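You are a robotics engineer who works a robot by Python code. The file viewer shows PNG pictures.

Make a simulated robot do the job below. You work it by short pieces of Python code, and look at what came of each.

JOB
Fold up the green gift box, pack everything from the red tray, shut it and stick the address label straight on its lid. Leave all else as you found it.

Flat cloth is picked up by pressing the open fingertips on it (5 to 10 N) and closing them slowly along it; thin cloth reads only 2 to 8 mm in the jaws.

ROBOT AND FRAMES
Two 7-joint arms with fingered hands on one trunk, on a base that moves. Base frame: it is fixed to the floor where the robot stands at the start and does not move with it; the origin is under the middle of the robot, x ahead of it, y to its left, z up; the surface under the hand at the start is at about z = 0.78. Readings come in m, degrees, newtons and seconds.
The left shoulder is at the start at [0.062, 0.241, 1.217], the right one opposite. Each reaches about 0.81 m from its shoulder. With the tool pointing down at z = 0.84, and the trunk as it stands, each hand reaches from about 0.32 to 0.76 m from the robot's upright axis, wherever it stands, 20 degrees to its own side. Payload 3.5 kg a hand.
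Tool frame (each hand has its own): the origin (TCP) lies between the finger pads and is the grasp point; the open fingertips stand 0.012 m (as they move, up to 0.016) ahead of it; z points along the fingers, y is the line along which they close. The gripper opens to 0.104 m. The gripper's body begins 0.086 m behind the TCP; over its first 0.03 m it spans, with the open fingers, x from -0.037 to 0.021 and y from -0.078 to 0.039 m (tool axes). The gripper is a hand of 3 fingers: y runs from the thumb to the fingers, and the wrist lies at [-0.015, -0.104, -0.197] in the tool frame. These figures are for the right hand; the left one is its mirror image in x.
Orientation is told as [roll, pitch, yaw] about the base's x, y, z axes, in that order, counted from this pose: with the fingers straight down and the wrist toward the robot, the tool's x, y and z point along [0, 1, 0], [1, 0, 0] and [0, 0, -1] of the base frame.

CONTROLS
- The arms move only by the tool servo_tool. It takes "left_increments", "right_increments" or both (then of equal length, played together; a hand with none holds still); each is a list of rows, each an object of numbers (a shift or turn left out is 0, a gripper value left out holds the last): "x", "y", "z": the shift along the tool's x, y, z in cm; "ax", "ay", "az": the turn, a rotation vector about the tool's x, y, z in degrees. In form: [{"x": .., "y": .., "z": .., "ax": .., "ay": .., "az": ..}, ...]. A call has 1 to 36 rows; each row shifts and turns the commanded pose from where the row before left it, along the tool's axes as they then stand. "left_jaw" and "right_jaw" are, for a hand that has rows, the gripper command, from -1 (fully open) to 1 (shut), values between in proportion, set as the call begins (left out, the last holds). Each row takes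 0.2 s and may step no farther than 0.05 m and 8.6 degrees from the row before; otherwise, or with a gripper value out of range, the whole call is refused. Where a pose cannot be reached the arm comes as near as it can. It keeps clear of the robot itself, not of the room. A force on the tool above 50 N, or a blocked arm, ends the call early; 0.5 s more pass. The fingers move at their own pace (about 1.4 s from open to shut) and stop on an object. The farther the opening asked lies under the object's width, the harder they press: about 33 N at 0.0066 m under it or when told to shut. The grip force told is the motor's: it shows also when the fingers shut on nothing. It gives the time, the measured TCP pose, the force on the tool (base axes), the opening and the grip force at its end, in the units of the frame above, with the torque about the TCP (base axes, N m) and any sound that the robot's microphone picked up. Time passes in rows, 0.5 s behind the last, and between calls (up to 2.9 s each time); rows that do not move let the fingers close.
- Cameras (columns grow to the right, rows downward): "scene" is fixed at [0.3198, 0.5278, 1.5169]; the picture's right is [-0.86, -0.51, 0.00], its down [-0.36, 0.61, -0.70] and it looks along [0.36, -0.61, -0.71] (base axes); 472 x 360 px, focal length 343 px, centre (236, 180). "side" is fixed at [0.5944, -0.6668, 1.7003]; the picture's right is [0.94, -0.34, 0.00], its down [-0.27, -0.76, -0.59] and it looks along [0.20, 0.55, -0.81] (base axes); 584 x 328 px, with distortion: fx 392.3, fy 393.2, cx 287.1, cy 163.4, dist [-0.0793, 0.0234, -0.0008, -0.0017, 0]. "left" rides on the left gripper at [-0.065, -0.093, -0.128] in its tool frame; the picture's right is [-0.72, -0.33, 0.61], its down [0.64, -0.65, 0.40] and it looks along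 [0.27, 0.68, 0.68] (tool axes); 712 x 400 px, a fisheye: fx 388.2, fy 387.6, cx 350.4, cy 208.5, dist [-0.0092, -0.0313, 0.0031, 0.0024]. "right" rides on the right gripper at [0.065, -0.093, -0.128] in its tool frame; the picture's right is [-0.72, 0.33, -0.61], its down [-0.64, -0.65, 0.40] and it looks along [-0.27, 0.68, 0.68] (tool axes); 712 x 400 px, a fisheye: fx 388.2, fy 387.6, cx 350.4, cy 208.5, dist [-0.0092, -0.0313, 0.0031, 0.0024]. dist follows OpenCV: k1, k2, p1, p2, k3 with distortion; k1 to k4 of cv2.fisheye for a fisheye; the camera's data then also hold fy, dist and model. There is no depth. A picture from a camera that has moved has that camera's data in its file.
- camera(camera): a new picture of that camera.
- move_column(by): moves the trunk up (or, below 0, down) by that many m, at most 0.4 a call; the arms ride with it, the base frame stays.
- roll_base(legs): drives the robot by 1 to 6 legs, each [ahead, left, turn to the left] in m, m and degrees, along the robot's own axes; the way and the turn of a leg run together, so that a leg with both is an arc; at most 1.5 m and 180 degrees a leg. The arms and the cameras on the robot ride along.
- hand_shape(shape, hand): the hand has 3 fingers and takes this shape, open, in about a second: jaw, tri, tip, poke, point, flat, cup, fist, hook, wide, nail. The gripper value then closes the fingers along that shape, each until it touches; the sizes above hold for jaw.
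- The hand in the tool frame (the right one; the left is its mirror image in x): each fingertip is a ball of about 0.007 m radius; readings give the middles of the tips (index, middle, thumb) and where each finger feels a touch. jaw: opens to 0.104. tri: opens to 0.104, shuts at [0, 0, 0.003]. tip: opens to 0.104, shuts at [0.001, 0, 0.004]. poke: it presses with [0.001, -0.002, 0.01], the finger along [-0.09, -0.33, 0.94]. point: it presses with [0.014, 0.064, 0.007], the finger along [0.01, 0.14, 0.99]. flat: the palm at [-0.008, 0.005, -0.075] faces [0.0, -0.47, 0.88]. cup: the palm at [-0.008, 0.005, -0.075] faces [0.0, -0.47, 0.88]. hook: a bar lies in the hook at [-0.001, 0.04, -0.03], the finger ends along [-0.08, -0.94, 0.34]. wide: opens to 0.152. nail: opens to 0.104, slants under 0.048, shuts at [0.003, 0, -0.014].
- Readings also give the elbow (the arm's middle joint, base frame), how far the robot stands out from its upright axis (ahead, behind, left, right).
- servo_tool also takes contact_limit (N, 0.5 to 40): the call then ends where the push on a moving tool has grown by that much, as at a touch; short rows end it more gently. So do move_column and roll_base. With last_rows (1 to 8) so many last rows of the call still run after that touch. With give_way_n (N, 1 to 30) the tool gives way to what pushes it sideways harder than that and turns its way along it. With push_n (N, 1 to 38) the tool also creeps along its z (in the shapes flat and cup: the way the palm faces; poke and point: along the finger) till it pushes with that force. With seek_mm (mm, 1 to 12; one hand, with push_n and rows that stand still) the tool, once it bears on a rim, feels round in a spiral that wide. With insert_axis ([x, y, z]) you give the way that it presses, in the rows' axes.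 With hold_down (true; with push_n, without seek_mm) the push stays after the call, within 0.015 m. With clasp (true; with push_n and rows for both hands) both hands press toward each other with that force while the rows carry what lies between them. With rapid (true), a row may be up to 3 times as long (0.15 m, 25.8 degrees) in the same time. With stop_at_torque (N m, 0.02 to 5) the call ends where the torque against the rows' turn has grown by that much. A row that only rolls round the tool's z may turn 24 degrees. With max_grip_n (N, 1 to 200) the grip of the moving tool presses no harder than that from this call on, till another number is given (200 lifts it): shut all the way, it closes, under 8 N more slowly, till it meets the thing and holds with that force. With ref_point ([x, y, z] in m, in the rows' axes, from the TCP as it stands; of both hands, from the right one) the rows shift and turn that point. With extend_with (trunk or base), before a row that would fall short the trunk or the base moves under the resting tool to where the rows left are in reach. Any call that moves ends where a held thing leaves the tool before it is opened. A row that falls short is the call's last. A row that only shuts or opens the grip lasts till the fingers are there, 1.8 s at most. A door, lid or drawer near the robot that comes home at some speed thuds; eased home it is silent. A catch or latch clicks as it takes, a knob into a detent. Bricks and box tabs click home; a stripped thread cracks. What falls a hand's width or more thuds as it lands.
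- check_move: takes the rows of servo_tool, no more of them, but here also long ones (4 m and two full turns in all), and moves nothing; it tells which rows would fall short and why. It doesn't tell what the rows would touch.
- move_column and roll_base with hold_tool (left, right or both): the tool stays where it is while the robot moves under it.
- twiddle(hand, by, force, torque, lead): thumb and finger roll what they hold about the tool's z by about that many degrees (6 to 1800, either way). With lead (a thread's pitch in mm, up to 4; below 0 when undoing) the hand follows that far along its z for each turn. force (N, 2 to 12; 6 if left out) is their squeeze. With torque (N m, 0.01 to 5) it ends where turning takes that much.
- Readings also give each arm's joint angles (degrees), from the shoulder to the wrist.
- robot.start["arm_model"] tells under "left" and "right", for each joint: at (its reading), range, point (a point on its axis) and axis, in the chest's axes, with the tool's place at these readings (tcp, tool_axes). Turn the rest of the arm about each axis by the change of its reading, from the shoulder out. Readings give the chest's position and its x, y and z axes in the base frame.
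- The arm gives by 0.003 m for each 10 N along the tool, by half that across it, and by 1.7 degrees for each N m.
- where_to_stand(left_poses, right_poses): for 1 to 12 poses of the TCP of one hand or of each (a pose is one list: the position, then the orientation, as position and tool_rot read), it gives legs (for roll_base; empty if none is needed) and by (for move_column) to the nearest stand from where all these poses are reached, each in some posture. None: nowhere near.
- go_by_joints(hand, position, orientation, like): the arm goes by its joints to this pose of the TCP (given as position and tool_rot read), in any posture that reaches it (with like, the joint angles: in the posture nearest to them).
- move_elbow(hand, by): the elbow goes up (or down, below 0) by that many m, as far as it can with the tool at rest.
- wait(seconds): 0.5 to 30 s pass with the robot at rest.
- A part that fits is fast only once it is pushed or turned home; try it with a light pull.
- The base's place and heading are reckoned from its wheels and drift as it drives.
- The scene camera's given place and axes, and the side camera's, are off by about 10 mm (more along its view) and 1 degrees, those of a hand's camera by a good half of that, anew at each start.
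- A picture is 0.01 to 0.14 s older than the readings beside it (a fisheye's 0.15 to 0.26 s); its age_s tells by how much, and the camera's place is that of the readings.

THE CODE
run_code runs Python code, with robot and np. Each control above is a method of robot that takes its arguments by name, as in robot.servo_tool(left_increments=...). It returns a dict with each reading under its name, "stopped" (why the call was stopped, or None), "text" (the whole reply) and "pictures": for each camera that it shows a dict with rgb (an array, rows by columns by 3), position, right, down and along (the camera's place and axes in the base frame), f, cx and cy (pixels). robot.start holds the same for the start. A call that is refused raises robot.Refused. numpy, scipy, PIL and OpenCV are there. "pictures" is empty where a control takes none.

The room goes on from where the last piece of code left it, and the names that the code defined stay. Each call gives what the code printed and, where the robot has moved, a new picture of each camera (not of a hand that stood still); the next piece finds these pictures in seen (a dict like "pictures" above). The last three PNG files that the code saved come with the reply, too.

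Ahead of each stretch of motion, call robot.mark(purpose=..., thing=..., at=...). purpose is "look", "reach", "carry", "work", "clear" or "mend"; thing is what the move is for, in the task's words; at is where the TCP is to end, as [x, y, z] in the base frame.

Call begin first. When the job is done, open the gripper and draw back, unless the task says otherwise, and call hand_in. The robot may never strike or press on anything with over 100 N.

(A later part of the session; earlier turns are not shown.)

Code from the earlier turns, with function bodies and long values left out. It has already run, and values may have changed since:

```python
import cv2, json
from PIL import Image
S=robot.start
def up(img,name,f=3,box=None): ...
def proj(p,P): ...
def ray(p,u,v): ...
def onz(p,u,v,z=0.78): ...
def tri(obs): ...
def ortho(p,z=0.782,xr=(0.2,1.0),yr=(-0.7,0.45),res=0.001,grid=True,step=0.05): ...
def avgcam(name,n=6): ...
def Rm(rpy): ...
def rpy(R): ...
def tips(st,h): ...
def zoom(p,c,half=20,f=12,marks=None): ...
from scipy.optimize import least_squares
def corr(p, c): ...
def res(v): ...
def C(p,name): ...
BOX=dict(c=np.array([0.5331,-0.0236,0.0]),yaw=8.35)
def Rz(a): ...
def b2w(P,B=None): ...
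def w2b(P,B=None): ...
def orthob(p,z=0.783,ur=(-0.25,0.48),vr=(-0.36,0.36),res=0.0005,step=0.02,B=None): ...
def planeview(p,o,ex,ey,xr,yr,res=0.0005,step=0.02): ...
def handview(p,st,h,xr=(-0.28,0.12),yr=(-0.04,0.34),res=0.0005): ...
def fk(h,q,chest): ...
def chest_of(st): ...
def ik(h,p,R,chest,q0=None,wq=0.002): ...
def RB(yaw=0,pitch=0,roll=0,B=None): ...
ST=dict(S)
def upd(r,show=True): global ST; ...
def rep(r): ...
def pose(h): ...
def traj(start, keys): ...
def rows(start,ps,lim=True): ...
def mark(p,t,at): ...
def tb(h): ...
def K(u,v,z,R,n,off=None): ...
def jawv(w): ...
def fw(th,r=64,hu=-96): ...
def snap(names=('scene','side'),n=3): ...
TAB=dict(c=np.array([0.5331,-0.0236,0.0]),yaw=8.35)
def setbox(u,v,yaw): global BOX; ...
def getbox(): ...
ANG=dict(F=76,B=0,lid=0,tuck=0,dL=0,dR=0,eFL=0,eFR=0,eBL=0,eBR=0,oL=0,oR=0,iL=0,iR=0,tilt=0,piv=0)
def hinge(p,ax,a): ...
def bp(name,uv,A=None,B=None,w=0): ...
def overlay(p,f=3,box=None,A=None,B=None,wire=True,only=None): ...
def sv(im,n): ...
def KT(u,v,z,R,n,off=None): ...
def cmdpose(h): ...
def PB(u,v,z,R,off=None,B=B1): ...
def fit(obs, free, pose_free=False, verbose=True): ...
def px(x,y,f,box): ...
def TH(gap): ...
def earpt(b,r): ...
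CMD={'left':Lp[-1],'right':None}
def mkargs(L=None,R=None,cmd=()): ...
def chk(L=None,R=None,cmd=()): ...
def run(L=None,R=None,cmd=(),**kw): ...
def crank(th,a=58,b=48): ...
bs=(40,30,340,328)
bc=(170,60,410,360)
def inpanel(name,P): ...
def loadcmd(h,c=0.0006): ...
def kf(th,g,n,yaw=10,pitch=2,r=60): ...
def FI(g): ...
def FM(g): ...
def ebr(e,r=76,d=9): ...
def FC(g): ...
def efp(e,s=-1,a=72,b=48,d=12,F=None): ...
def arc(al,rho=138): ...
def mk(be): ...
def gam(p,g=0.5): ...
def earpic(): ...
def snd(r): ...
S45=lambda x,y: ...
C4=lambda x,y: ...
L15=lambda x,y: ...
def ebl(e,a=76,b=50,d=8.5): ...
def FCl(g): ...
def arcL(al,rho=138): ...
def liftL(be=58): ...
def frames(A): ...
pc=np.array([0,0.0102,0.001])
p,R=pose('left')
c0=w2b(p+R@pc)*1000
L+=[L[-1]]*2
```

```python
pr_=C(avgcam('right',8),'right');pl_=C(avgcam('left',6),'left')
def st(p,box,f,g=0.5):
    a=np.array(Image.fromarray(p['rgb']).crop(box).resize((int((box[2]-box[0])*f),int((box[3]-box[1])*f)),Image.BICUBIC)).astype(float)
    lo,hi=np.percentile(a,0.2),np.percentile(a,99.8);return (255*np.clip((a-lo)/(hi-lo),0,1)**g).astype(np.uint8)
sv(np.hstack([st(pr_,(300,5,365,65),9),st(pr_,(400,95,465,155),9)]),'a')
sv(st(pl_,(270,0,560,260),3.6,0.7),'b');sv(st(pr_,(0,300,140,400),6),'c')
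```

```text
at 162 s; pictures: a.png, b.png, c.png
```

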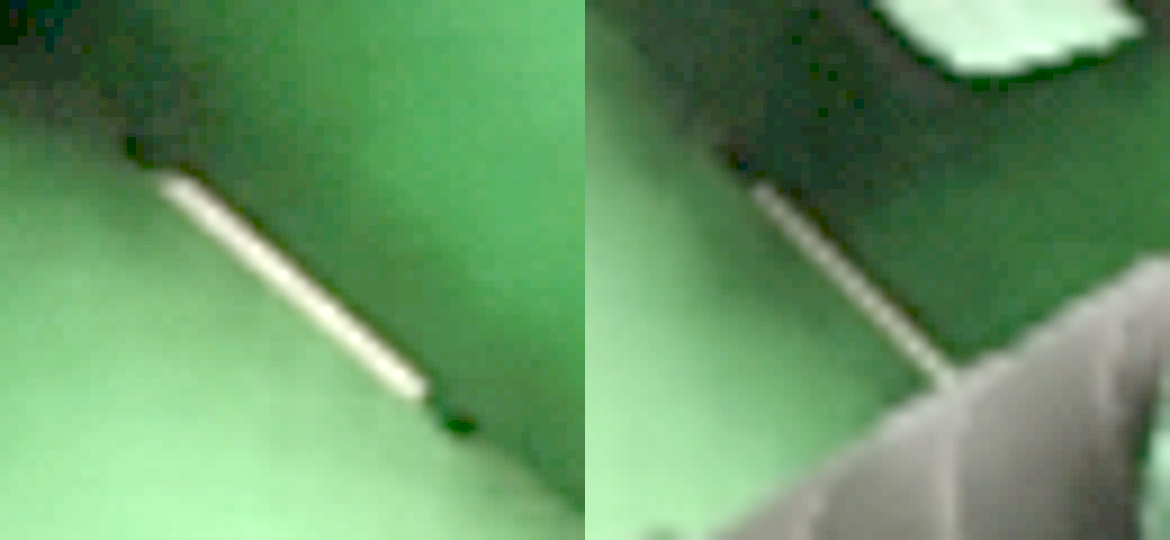

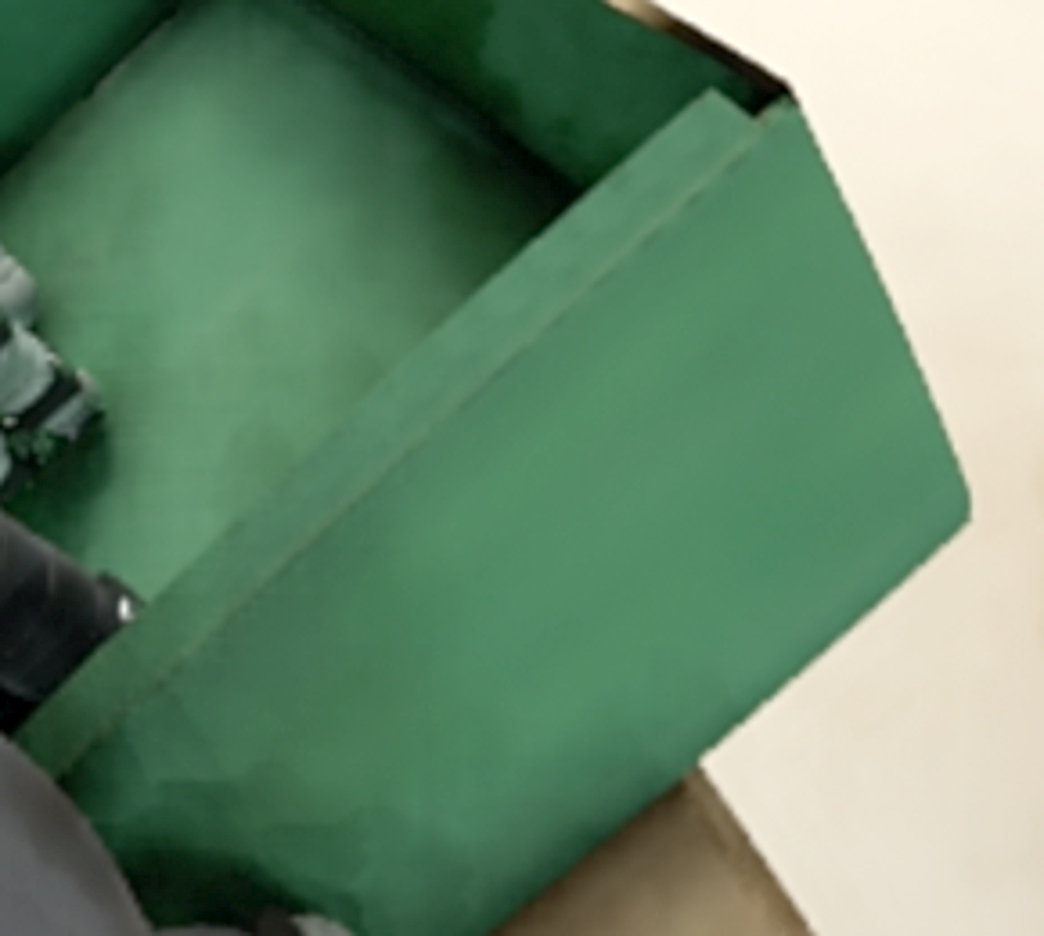

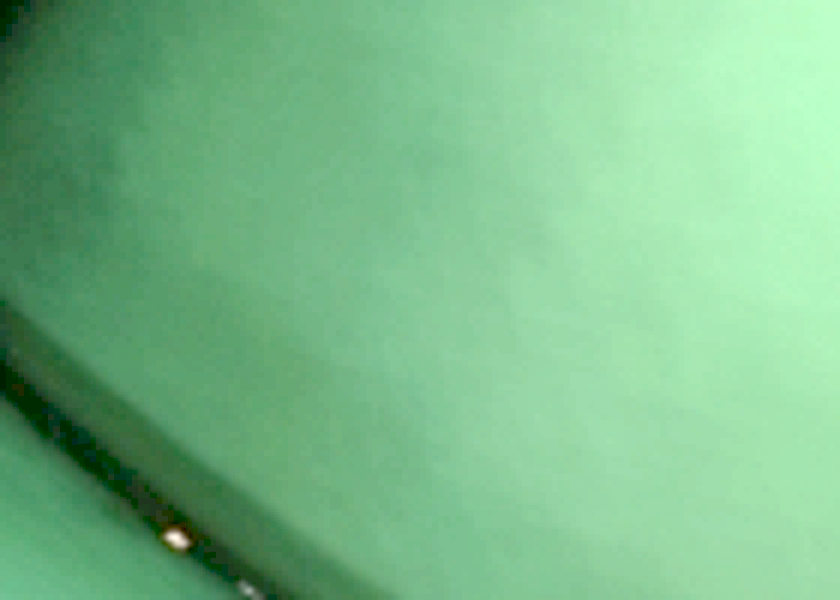

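```python
L=traj(CMD['left'],[K(c0[0],c0[1]+4,c0[2]-18.5,RB(-90,7,0),4,pc)]);L+=[L[-1]]*2
if chk(L,None,cmd=['left']):
    mark('work','left inner wall of the green gift box',L[-1][0])
    r=run(L,None,cmd=['left']);snd(r);print(tb('left'))
    pr2=C(avgcam('right',8),'right')
    sv(np.vstack([np.hstack([st(q,(300,5,365,65),8),st(q,(400,95,465,155),8)]) for q in (pr_,pr2)]),'a')
```

```text
check: every row is in reach
t 163.6 stopped None
  left box [ 12.6 147.5 812.1] rot [  0.3   5.9 -90.2] F [-2.8  0.2 31.4] T [-0.44, -0.05, -0.05] w 0.0161 33.0 q [107, 24, -147, 101, -61, 7, 146]
  right box [ 13.6 -42.1 794.6] rot [-0.5 -0.3 84.5] F [ 1.3 -0.5  9.8] T [-0.32, 0.01, 0.05] w 0.036 0.1 q [50, 24, -58, 78, 79, -67, -61]
   left_mean force : [-3.26, 0.69, 32.04]
   left_touch : [[-0.0067, 0.0143, 0.0023], [0.0114, 0.014, 0.0019], [-0.0017, 0.0047, -0.0016]]
   right_mean force : [1.49, -0.07, 10.38]
   right_touch : [None, None, [0.0034, -0.029, 0.0117]]
   left joints allow a turn about the tool's z of : [340.0, 0.0]
   heard : click, click
other: ['heard: click, click']
[[  6.7 131.5 808.2]
 [ 23.1 130.2 808.6]
 [ 12.7 148.3 811.5]]
at 164 s; pictures: scene, side, a.png
```

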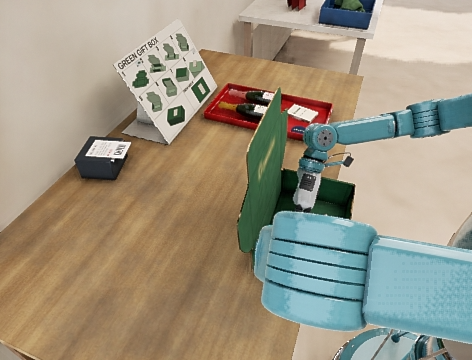

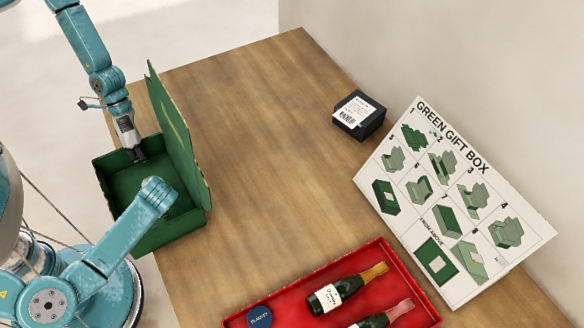

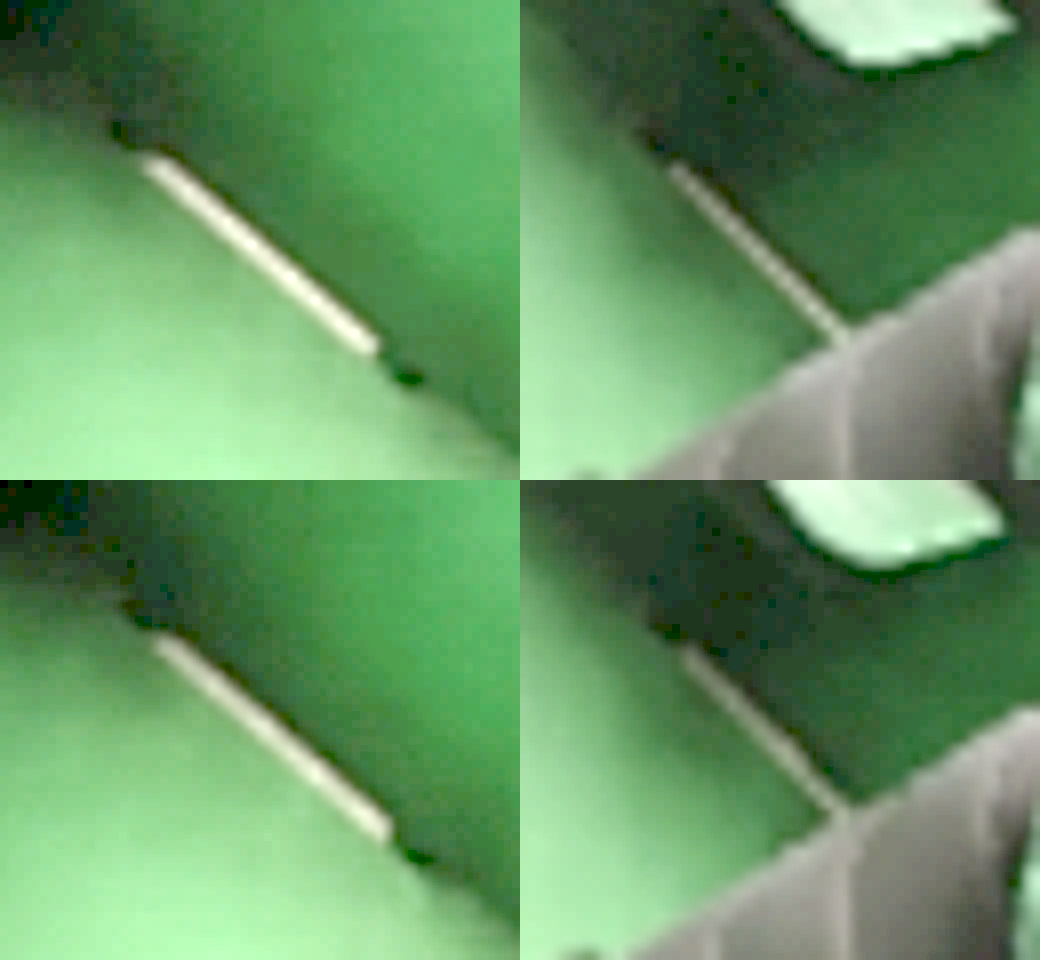

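```python
ANG.update(iL=180,oL=90,eFL=90,eBL=90,F=87,B=85)
def chest_at(u,v,yaw,dz=0):
    c,A=chest_of(ST);x,y,h=ST['robot x, y, heading'];R0=Rz(h);loc=R0.T@(c-[x,y,0]);Al=R0.T@A
    R1=Rz(yaw+TAB['yaw']);return b2w([u/1000,v/1000,0],TAB)+R1@loc+[0,0,dz],R1@Al
qn=np.array([45,35,-50,80,60,-70,-20.])
def test(h,p,R,ch,q=qn):
    q,e,a,pts=ik(h,p,R,ch,q);return q.round(0).tolist(),round(e*1000,1),round(a,1)
NB=dict(c=b2w([0.148,-0.130,0],TAB),yaw=TAB['yaw'])
for dz in (0,-0.1):
  ch=chest_at(-372,-130,0,dz);print('dz',dz)
  for be in (20,30):
    for nm,(u,v) in (('b1',(222,-450)),('b2',(222,-551))):
        print(nm,be,test('right',b2w(np.array([u,v,812])/1000,TAB),RB(90,-10,-be,TAB),ch))
    print('place',be,test('right',b2w(np.array([45,30,812])/1000,NB),RB(0,-10,-be,NB),ch))
  print('white',test('right',b2w(np.array([45,-520,795])/1000,TAB),RB(-13,0,0,TAB),ch),test('right',b2w(np.array([-52,-70,795])/1000,NB),RB(90,0,0,NB),ch))
  print('tin',test('right',b2w(np.array([28,-416,795])/1000,TAB),RB(45,0,0,TAB),ch),test('right',b2w(np.array([-58,60,795])/1000,NB),RB(80,0,0,NB),ch))
```

```text
dz 0
b1 20 ([58.0, 27.0, -25.0, 27.0, 89.0, -77.0, -122.0], np.float64(0.0), np.float64(0.0))
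b2 20 ([65.0, 32.0, -28.0, 11.0, 93.0, -79.0, -135.0], np.float64(17.9), np.float64(5.5))
place 20 ([58.0, -13.0, -77.0, 51.0, -4.0, -80.0, 67.0], np.float64(0.0), np.float64(0.0))
b1 30 ([45.0, 32.0, -20.0, 47.0, 92.0, -69.0, -121.0], np.float64(0.0), np.float64(0.0))
b2 30 ([62.0, 33.0, -19.0, 11.0, 93.0, -77.0, -144.0], np.float64(8.4), np.float64(2.6))
place 30 ([63.0, -23.0, -90.0, 33.0, 5.0, -79.0, 68.0], np.float64(0.9), np.float64(0.3))
white ([-5.0, 30.0, 6.0, 114.0, 19.0, -68.0, 21.0], np.float64(0.0), np.float64(0.0)) ([47.0, 22.0, -52.0, 78.0, 73.0, -68.0, -56.0], np.float64(0.0), np.float64(0.0))
tin ([19.0, 65.0, -42.0, 110.0, 64.0, -39.0, -13.0], np.float64(0.0), np.float64(0.0)) ([49.0, 7.0, -60.0, 73.0, 58.0, -60.0, -33.0], np.float64(0.0), np.float64(0.0))
dz -0.1
b1 20 ([56.0, 37.0, -27.0, 53.0, 93.0, -81.0, -101.0], np.float64(0.0), np.float64(0.0))
b2 20 ([75.0, 35.0, -28.0, 11.0, 88.0, -90.0, -128.0], np.float64(3.8), np.float64(1.2))
place 20 ([64.0, -9.0, -72.0, 68.0, 0.0, -94.0, 59.0], np.float64(0.0), np.float64(0.0))
b1 30 ([46.0, 40.0, -21.0, 66.0, 93.0, -72.0, -103.0], np.float64(0.0), np.float64(0.0))
b2 30 ([58.0, 41.0, -20.0, 38.0, 95.0, -83.0, -123.0], np.float64(0.0), np.float64(0.0))
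place 30 ([69.0, -16.0, -80.0, 56.0, 4.0, -96.0, 59.0], np.float64(0.0), np.float64(0.0))
white ([1.0, 38.0, 10.0, 126.0, 27.0, -85.0, 26.0], np.float64(0.0), np.float64(0.0)) ([55.0, 26.0, -51.0, 91.0, 77.0, -77.0, -43.0], np.float64(0.0), np.float64(0.0))
tin ([31.0, 76.0, -43.0, 122.0, 72.0, -45.0, -5.0], np.float64(0.0), np.float64(0.0)) ([57.0, 9.0, -58.0, 86.0, 61.0, -71.0, -21.0], np.float64(0.0), np.float64(0.0))
at 164 s; pictures: none, as the robot has not moved
```

```python
P=snap(('side','scene'))
def ring(p,r,z,f,box,im,col):
    t=np.linspace(0,2*np.pi,60);q=(proj(p,np.c_[r*np.cos(t),r*np.sin(t),np.full(60,z)])+0.5-np.array(box[:2]))*f
    cv2.polylines(im,[q.round().astype(np.int32)],False,col,1,cv2.LINE_AA)
bx=(0,130,200,328);im=overlay(P['side'],5,bx,wire=False)
for r_,col in ((0.1,(255,0,0)),(0.15,(255,255,0)),(0.2,(255,0,255))): ring(P['side'],r_,0.76,5,bx,im,col)
ring(P['side'],0.24,0.2,5,bx,im,(0,0,255))
sv(im,'a')
p0=C(S['pictures']['scene'],'scene');bx2=(300,130,472,360);im=overlay(p0,4.5,bx2,wire=False)
for r_,col in ((0.1,(255,0,0)),(0.15,(255,255,0)),(0.2,(255,0,255))): ring(p0,r_,0.76,4.5,bx2,im,col)
ring(p0,0.24,0.2,4.5,bx2,im,(0,0,255));sv(im,'b')
```

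```text
at 164 s; pictures: a.png, b.png
```

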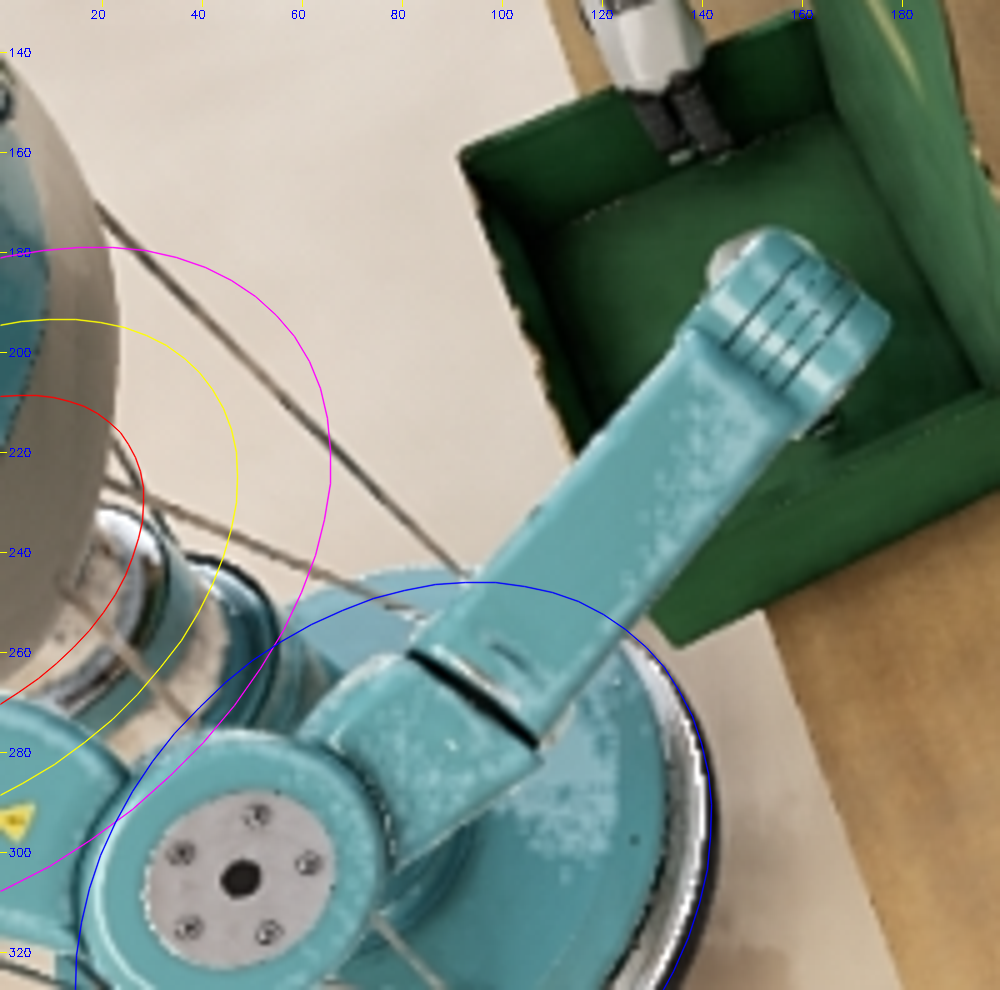

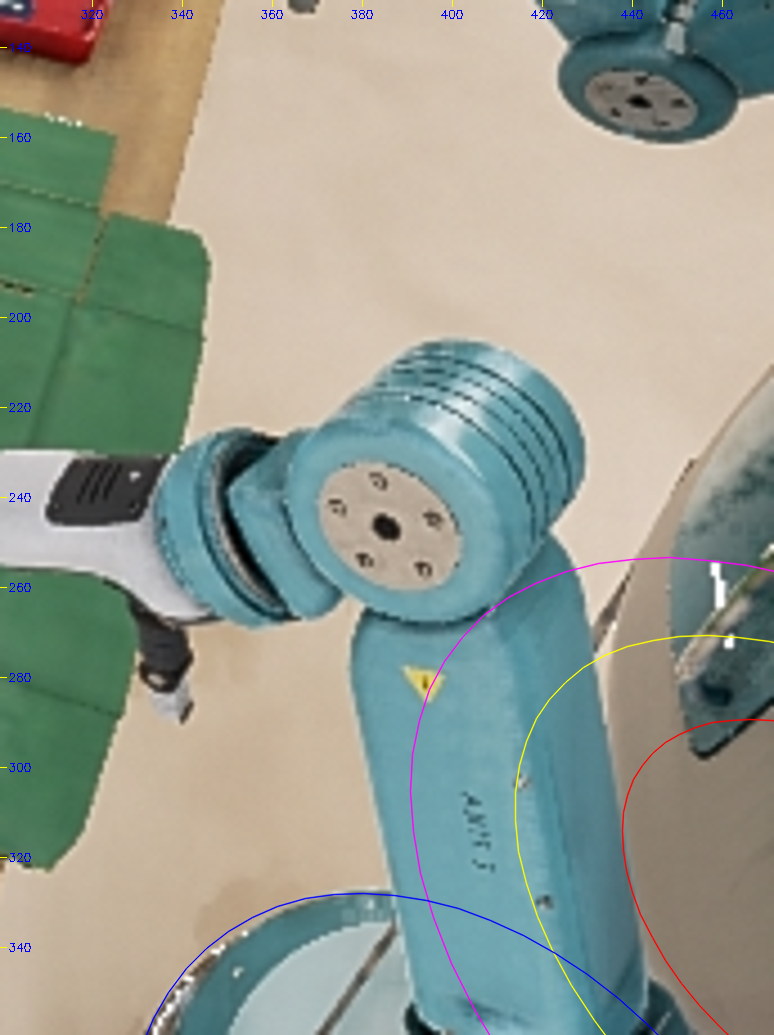

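```python
BOX['c']=b2w([0,-0.0015,0])
pl,Rl=pose('left');rel=w2b(pl);Rrel=Rz(-BOX['yaw'])@Rl
T1=dict(c=np.array([0.520,0.002,BOX['c'][2] if len(BOX['c'])>2 else 0]),yaw=0.)
print(BOX,rel)
def at_box(B,dz=0): return b2w(rel+[0,0,dz],B),Rz(B['yaw'])@Rrel
L=traj(CMD['left'],[(*at_box(BOX,-0.0012),3)])
L+=traj(L[-1],[(*at_box(T1,-0.0012),8)])
W0=dict(c=np.zeros(3),yaw=0.)
Rr=traj(CMD['right'],[K(13,-42,850,RB(84,0,0),3),K(8,-70,915,RB(84,0,-6),2),(np.array([0.47,-0.27,0.95]),RB(90,-6,-20,W0),4),(np.array([0.47,-0.33,0.955]),RB(90,-10,-28,W0),2)])
if chk(L,Rr,cmd=['left','right']):
    mark('carry','green gift box, onto the table',L[-1][0])
    r=run(L,Rr,cmd=['left','right'],right_jaw=jawv(84));snd(r)
    OLD=dict(BOX);BOX.update(T1);print(getbox(),tb('left'))
    P=snap(('side','scene'))
    sv(overlay(P['side'],3,bs),'a');sv(overlay(P['scene'],3,bc),'b')
```

```text
{'c': array([ 0.43938216, -0.03099411,  0.        ]), 'yaw': np.float64(11.508659288778967)} [0.01259427 0.14897659 0.8121    ]
Traceback (most recent call last):
  File "code107", line 10, in <module>
    if chk(L,Rr,cmd=['left','right']):
       ~~~^^^^^^^^^^^^^^^^^^^^^^^^^^^
  File "code33", line 9, in chk
    r=robot.check_move(**mkargs(L,R,cmd));t=r['text'];print('check:',t.split('\n')[0] if 'fall short' not in t else t);return 'fall short' not in t
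                         ~~~~~~^^^^^^^^^
  File "code33", line 6, in mkargs
    if ps: ps=list(ps)+[ps[-1]]*(n-len(ps));a[h+'_increments']=rows(CMD[h] if h in cmd else pose(h),ps)
                                                               ~~~~^^^^^^^^^^^^^^^^^^^^^^^^^^^^^^^^^^^^
  File "code11", line 35, in rows
    if lim: assert np.linalg.norm(d)<=4.99 and np.linalg.norm(w)<=8.58,('step too big',len(out),np.linalg.norm(d),np.linalg.norm(w))
                   ^^^^^^^^^^^^^^^^^^^^^^^^^^^^^^^^^^^^^^^^^^^^^^^^^^^
AssertionError: ('step too big', 7, np.float64(5.122535432608771), np.float64(4.538376827074064))
at 164 s; pictures: none, as the robot has not moved
```

```python
Rr=traj(CMD['right'],[K(13,-42,850,RB(84,0,0),3),K(8,-70,915,RB(84,0,-6),2),(np.array([0.47,-0.26,0.95]),RB(90,-6,-20,W0),4),(np.array([0.47,-0.33,0.955]),RB(90,-10,-28,W0),3)])
if chk(L,Rr,cmd=['left','right']):
    mark('carry','green gift box, onto the table',L[-1][0])
    r=run(L,Rr,cmd=['left','right'],right_jaw=jawv(84));snd(r)
    OLD=dict(BOX);BOX.update(T1);print(getbox(),tb('left'))
    P=snap(('side','scene'))
    sv(overlay(P['side'],3,bs),'a');sv(overlay(P['scene'],3,bc),'b')
```

```text
check: every row is in reach
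t 166.5 stopped None
  left box [127.7 158.9 813.8] rot [-1.00e-01  5.60e+00 -1.02e+02] F [-2.3  1.   5.6] T [-0.18, 0.01, -0.07] w 0.0154 33.2 q [86, 27, -114, 62, -49, 47, 104]
  right box [ -30.6 -301.6  955.5] rot [-28.   -9.9  78.2] F [ 0.  -0.8  0.3] T [-0.01, 0.0, -0.02] w 0.0832 0.2 q [25, 73, -24, 102, 117, -54, -95]
   left_touch : [[-0.0054, 0.0122, 0.0034], [0.012, 0.0151, 0.0029], [-0.0009, 0.0041, -0.0004]]
   left joints allow a turn about the tool's z of : [30.0, -30.0]
   right joints allow a turn about the tool's z of : [40.0, -140.0]
other: []
[-9.24350908 27.23100328 -8.35      ] [[  6.9 132.2 810. ]
 [ 23.5 129.3 809.6]
 [ 12.9 149.1 813.2]]
at 166 s; pictures: scene, right, left, side, a.png, b.png
```

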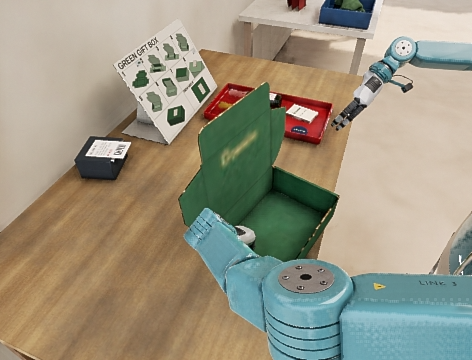

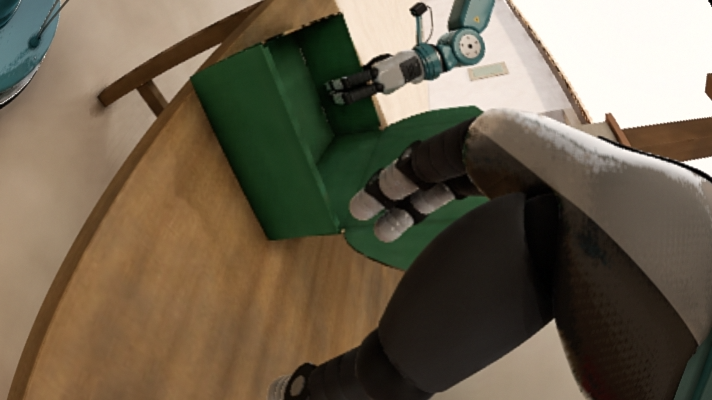

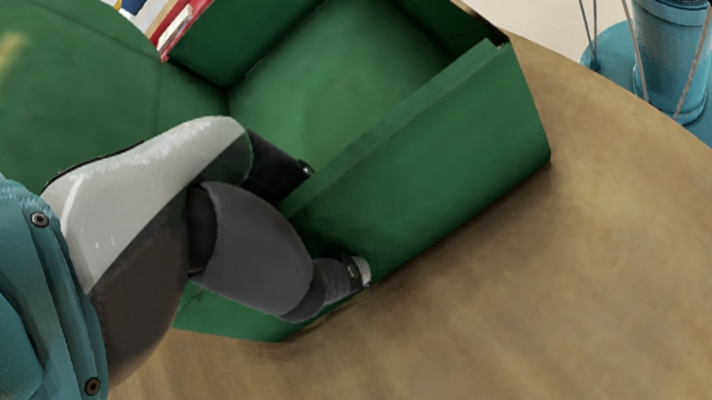

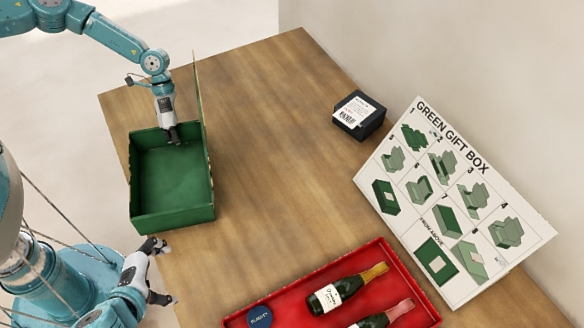

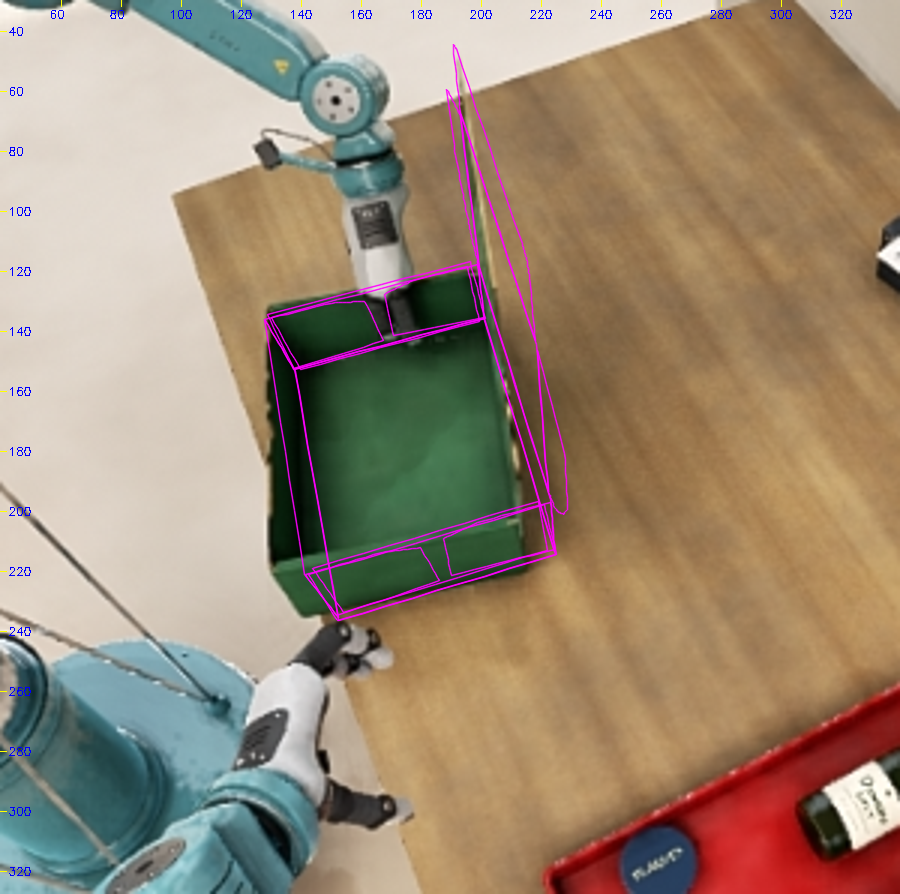

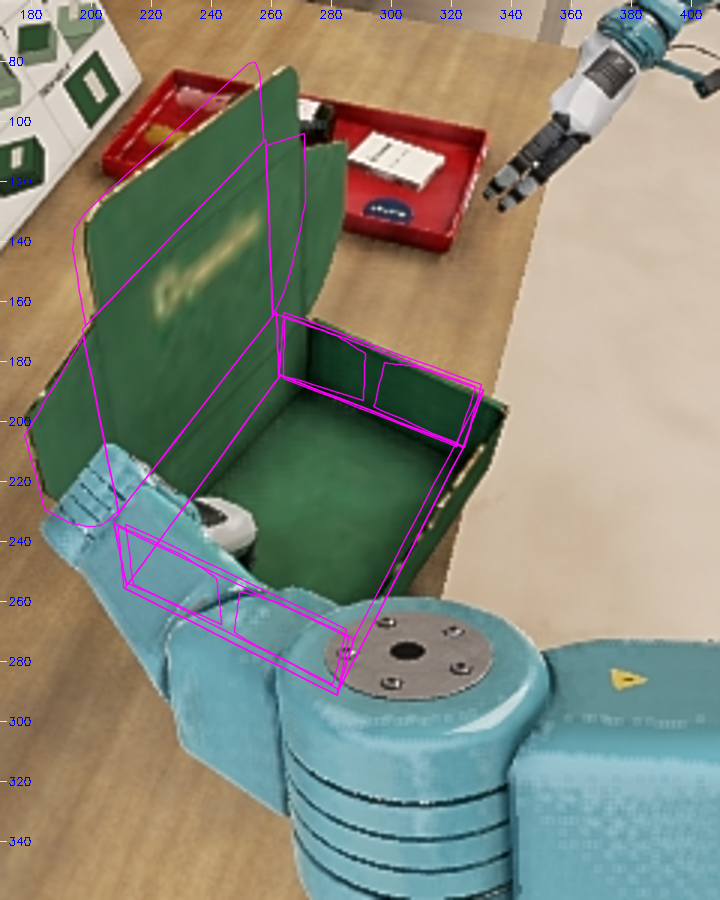

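```python
x,y,h=ST['robot x, y, heading'];tg=b2w([-0.360,-0.130,0],TAB);dth=TAB['yaw']-h
d=Rz(-h-dth/2)@(tg-[x,y,0]);print(tg,d,dth)
pl=pose('left')[0];at=tg+Rz(dth)@(pl-[x,y,0])
mark('carry','green gift box, toward the red tray',at)
r=upd(robot.roll_base(legs=[[round(float(d[0]),4),round(float(d[1]),4),round(float(dth),2)]]));snd(r);print(ST['robot x, y, heading'],ST['chest position'])
CMD['left']=None;CMD['right']=None
BOX.update(c=tg+Rz(TAB['yaw'])@np.array([0.505,0.005,0]),yaw=TAB['yaw']-8)
P=snap(('side','scene','right','left'))
sv(overlay(P['side'],3,(140,80,400,328)),'a');sv(overlay(P['scene'],3,(110,40,380,300)),'b');sv(overlay(P['right'],1.5),'c')
```

```text
[ 0.19579476 -0.20450101  0.        ] [ 0.17833157 -0.22053862  0.        ] 8.25
t 168.8 stopped None
  left box [183.8   8.3 814.4] rot [  0.1   5.7 -82.7] F [ 0.5 -1.   5.4] T [-0.16, 0.01, -0.05] w 0.0151 33.6 q [86, 27, -114, 62, -49, 47, 104]
  right box [ 185.7 -478.8  954.8] rot [-27.8  -9.7  97.8] F [ 0.  -0.3  0.8] T [0.01, -0.02, -0.01] w 0.0832 0.1 q [25, 73, -24, 102, 117, -54, -95]
   left_touch : [[-0.0071, 0.0121, 0.0029], [0.0119, 0.0152, 0.0018], [-0.0016, 0.004, -0.0004]]
other: []
[0.1949, -0.2126, 7.9] [0.2358, -0.2061, 1.2199]
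at 169 s; pictures: scene, right, left, side, a.png, b.png, c.png
```

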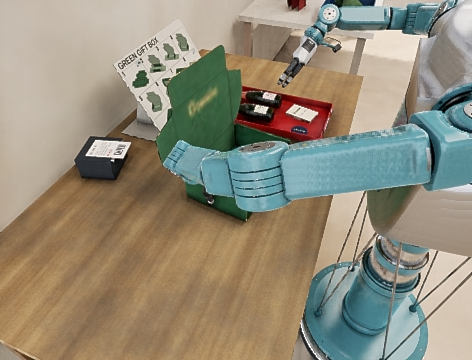

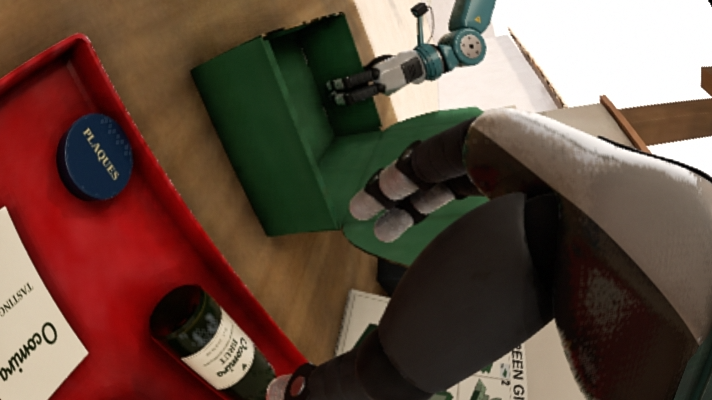

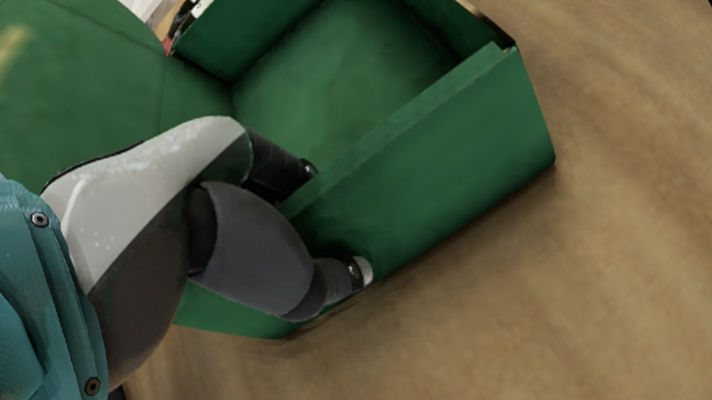

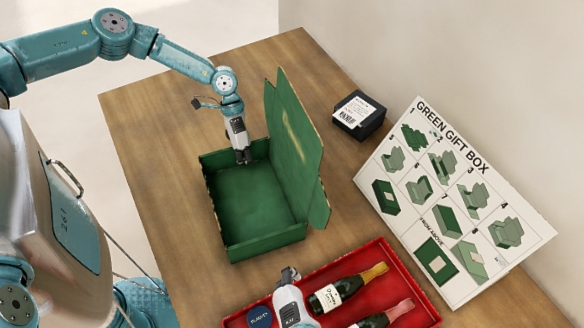

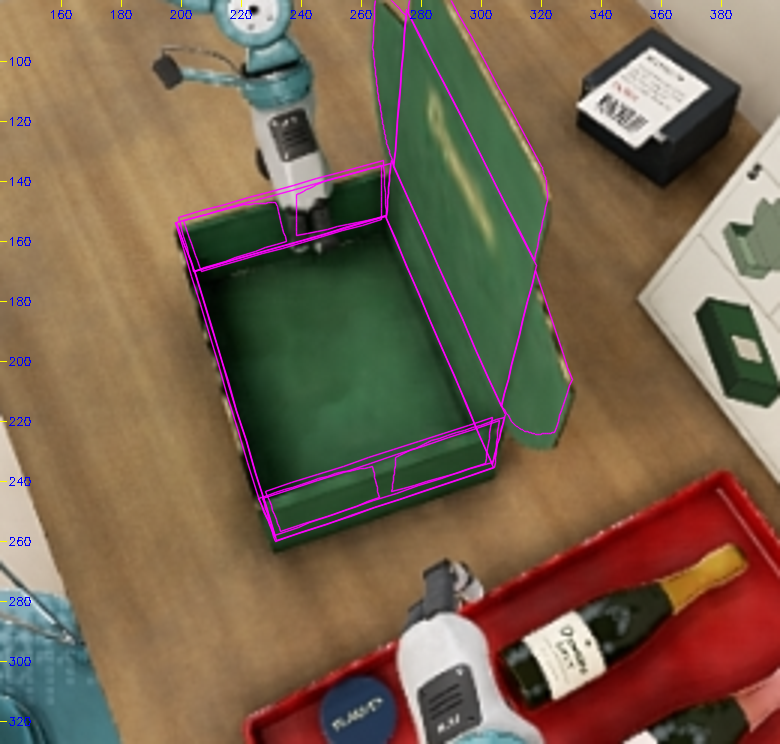

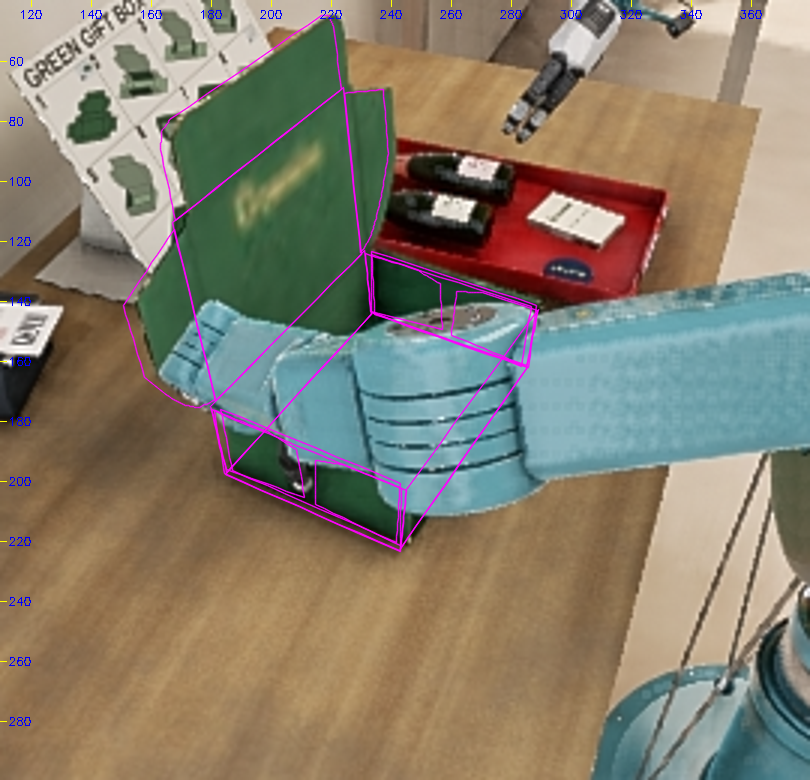

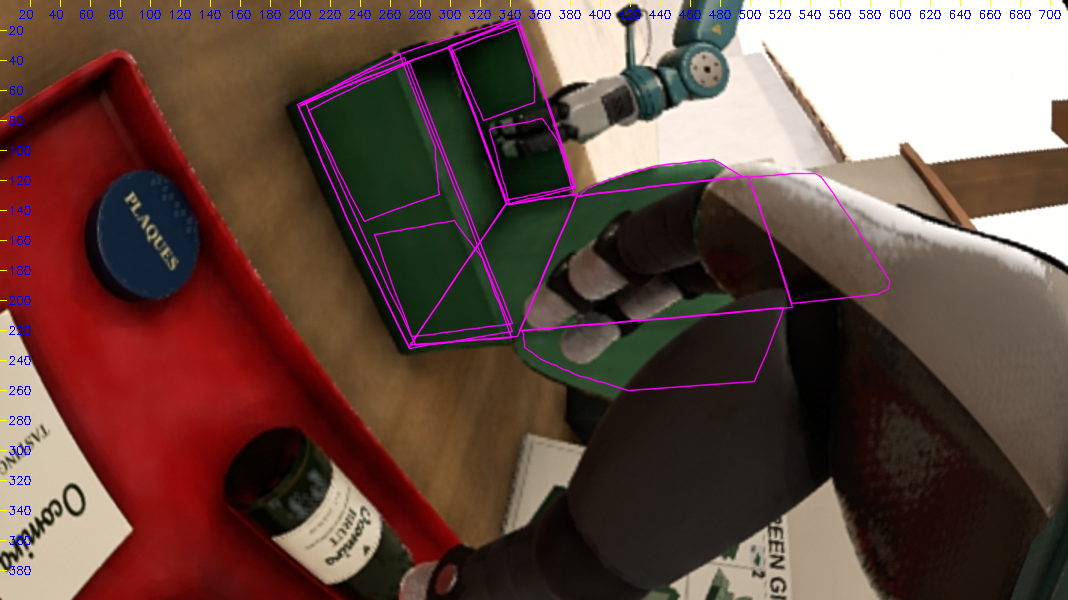

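```python
b8=(185,55,345,275)
sv(overlay(P['side'],5,b8,wire=False),'a');sv(overlay(gam(P['right'],0.7),3,(0,0,400,400),wire=False),'b');sv(overlay(gam(P['left'],0.7),2.5,(140,0,600,360),wire=False),'c')
```

```text
at 169 s; pictures: a.png, b.png, c.png
```

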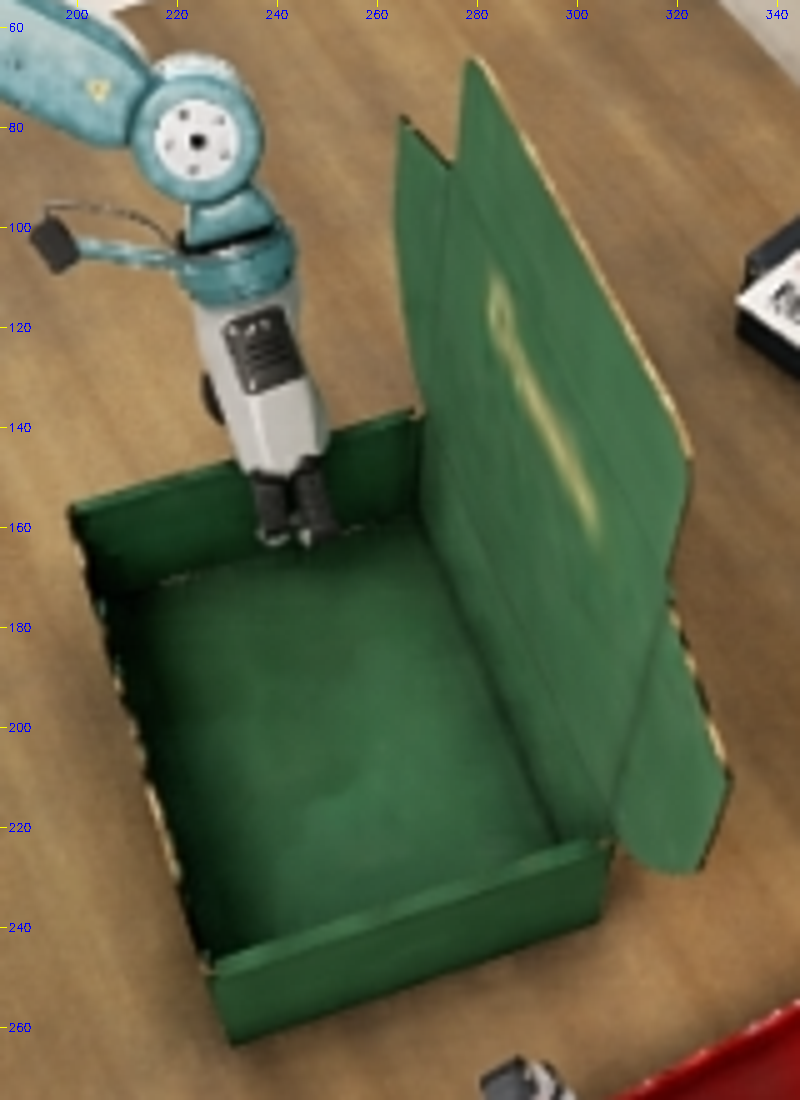

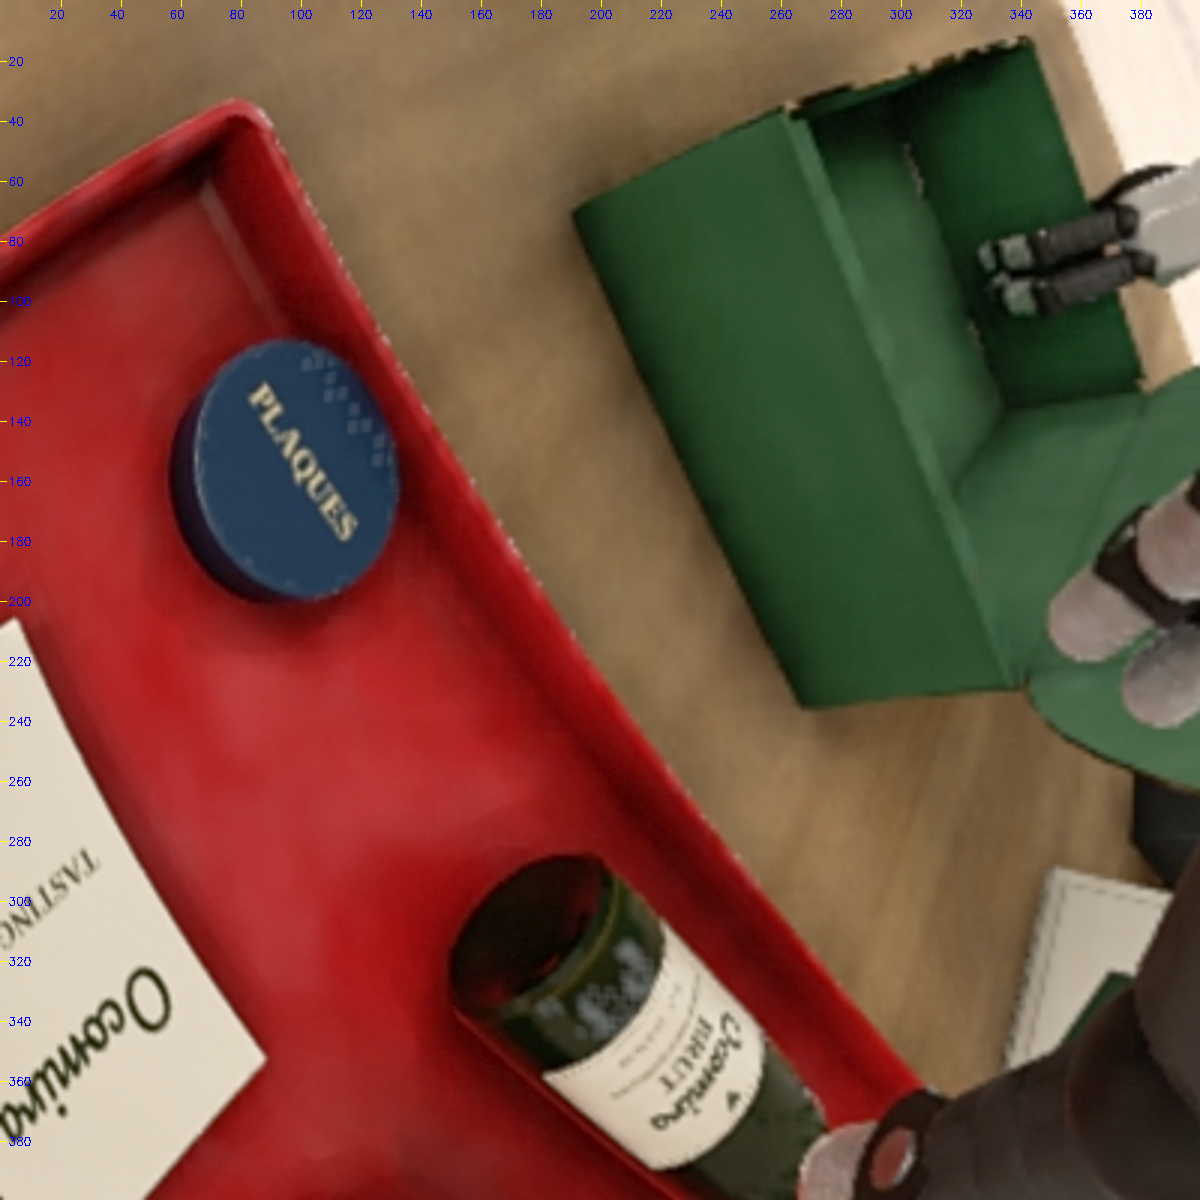

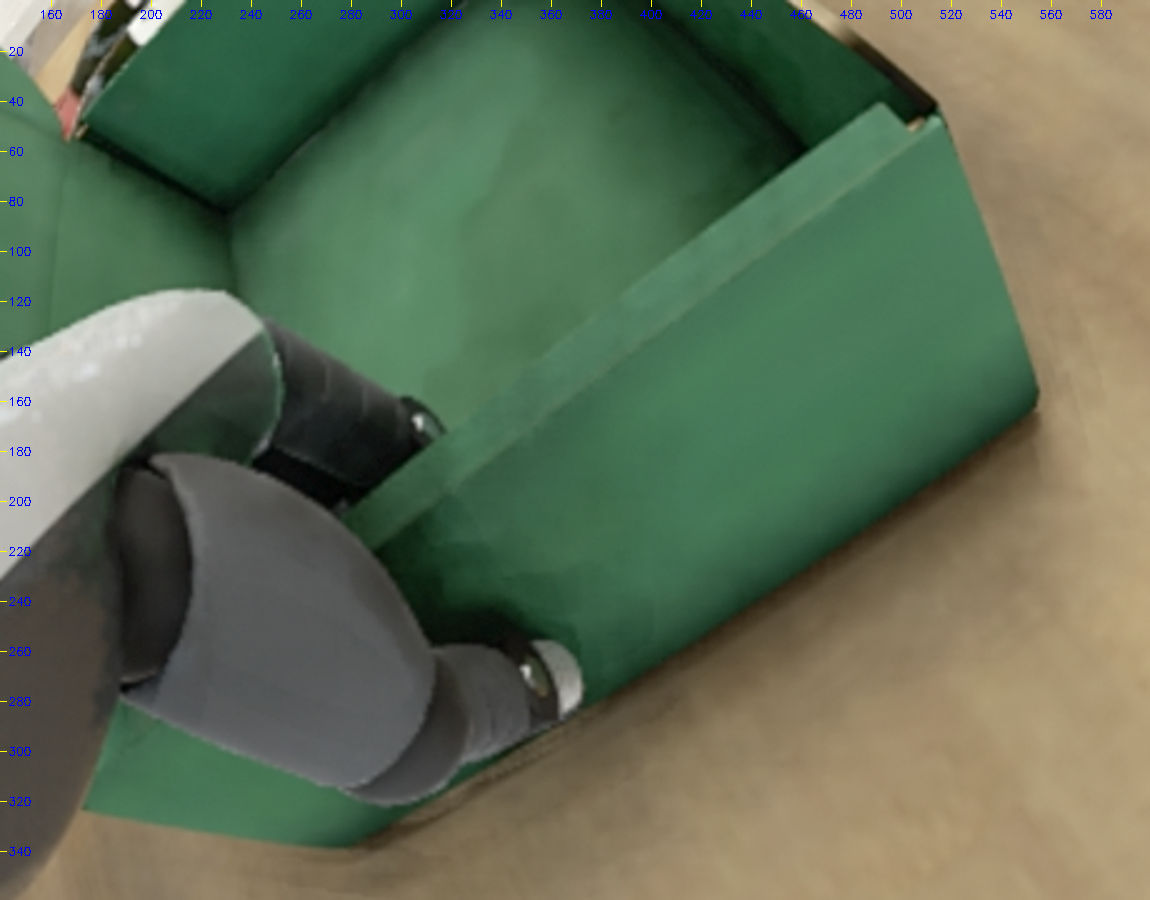

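```python
def fitbox(obs):
    def f(x):
        B=dict(c=b2w([x[0]/1000,x[1]/1000,0],TAB),yaw=TAB['yaw']+x[2])
        return np.concatenate([proj(p,b2w(np.array([q])/1000.,B))[0]-uv for p,q,uv in obs])
    s=least_squares(f,getbox());print(s.x.round(1),s.fun.round(1).tolist());return s.x
def cn(a,b,top): return (97.5*a,145.3*b,866 if top else 781)
S5=lambda x,y:px(x,y,5,b8);R3=lambda x,y:px(x,y,3,(0,0,400,400));L25=lambda x,y:px(x,y,2.5,(140,0,600,360))
os_=[(P['side'],cn(-1,-1,0),S5(232,1046)),(P['side'],cn(1,-1,0),S5(600,921)),(P['side'],cn(-1,1,1),S5(69,508)),(P['side'],cn(1,1,1),S5(413,408)),(P['side'],cn(-1,-1,1),S5(210,975)),(P['side'],cn(1,-1,1),S5(613,848))]
or_=[(P['right'],cn(-1,-1,0),R3(572,211)),(P['right'],cn(1,-1,0),R3(806,710)),(P['right'],cn(-1,-1,1),R3(783,110)),(P['right'],cn(1,-1,1),R3(1012,688)),(P['right'],cn(-1,1,1),R3(1028,38))]
ol_=[(P['left'],cn(-1,1,0),L25(1039,405)),(P['left'],cn(1,1,0),L25(352,848)),(P['left'],cn(-1,1,1),L25(941,115)),(P['left'],cn(1,1,1),L25(84,810))]
xs=fitbox(os_);xr=fitbox(or_);xl=fitbox(ol_);xh=fitbox(or_+ol_)
setbox(*xs);print(tb('left'))
```

```text
[ 140.7 -133.8   -7.9] [0.2, 0.7, 0.3, 0.5, -0.2, -1.4, -0.0, -0.8, 0.4, 0.8, -0.7, -0.3]
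[ 141.7 -134.8   -7.9] [-1.3, 1.0, -1.7, 0.4, 0.6, 1.6, -0.2, -3.0, 1.1, 0.6]
[ 143.5 -134.6   -7.8] [4.4, -1.0, -4.8, 4.1, 2.2, -4.9, -17.2, -0.9]
[ 142.8 -134.6   -8.1] [-0.7, 1.4, -1.4, 0.8, 1.1, 2.1, -0.0, -2.5, 1.5, 1.4, 4.9, -0.7, -4.9, 3.3, 3.0, -4.5, -17.2, -1.9]
[[  7.6 128.9 809.8]
 [ 26.3 128.4 810.2]
 [ 13.3 146.6 813.8]]
at 169 s; pictures: none, as the robot has not moved
```

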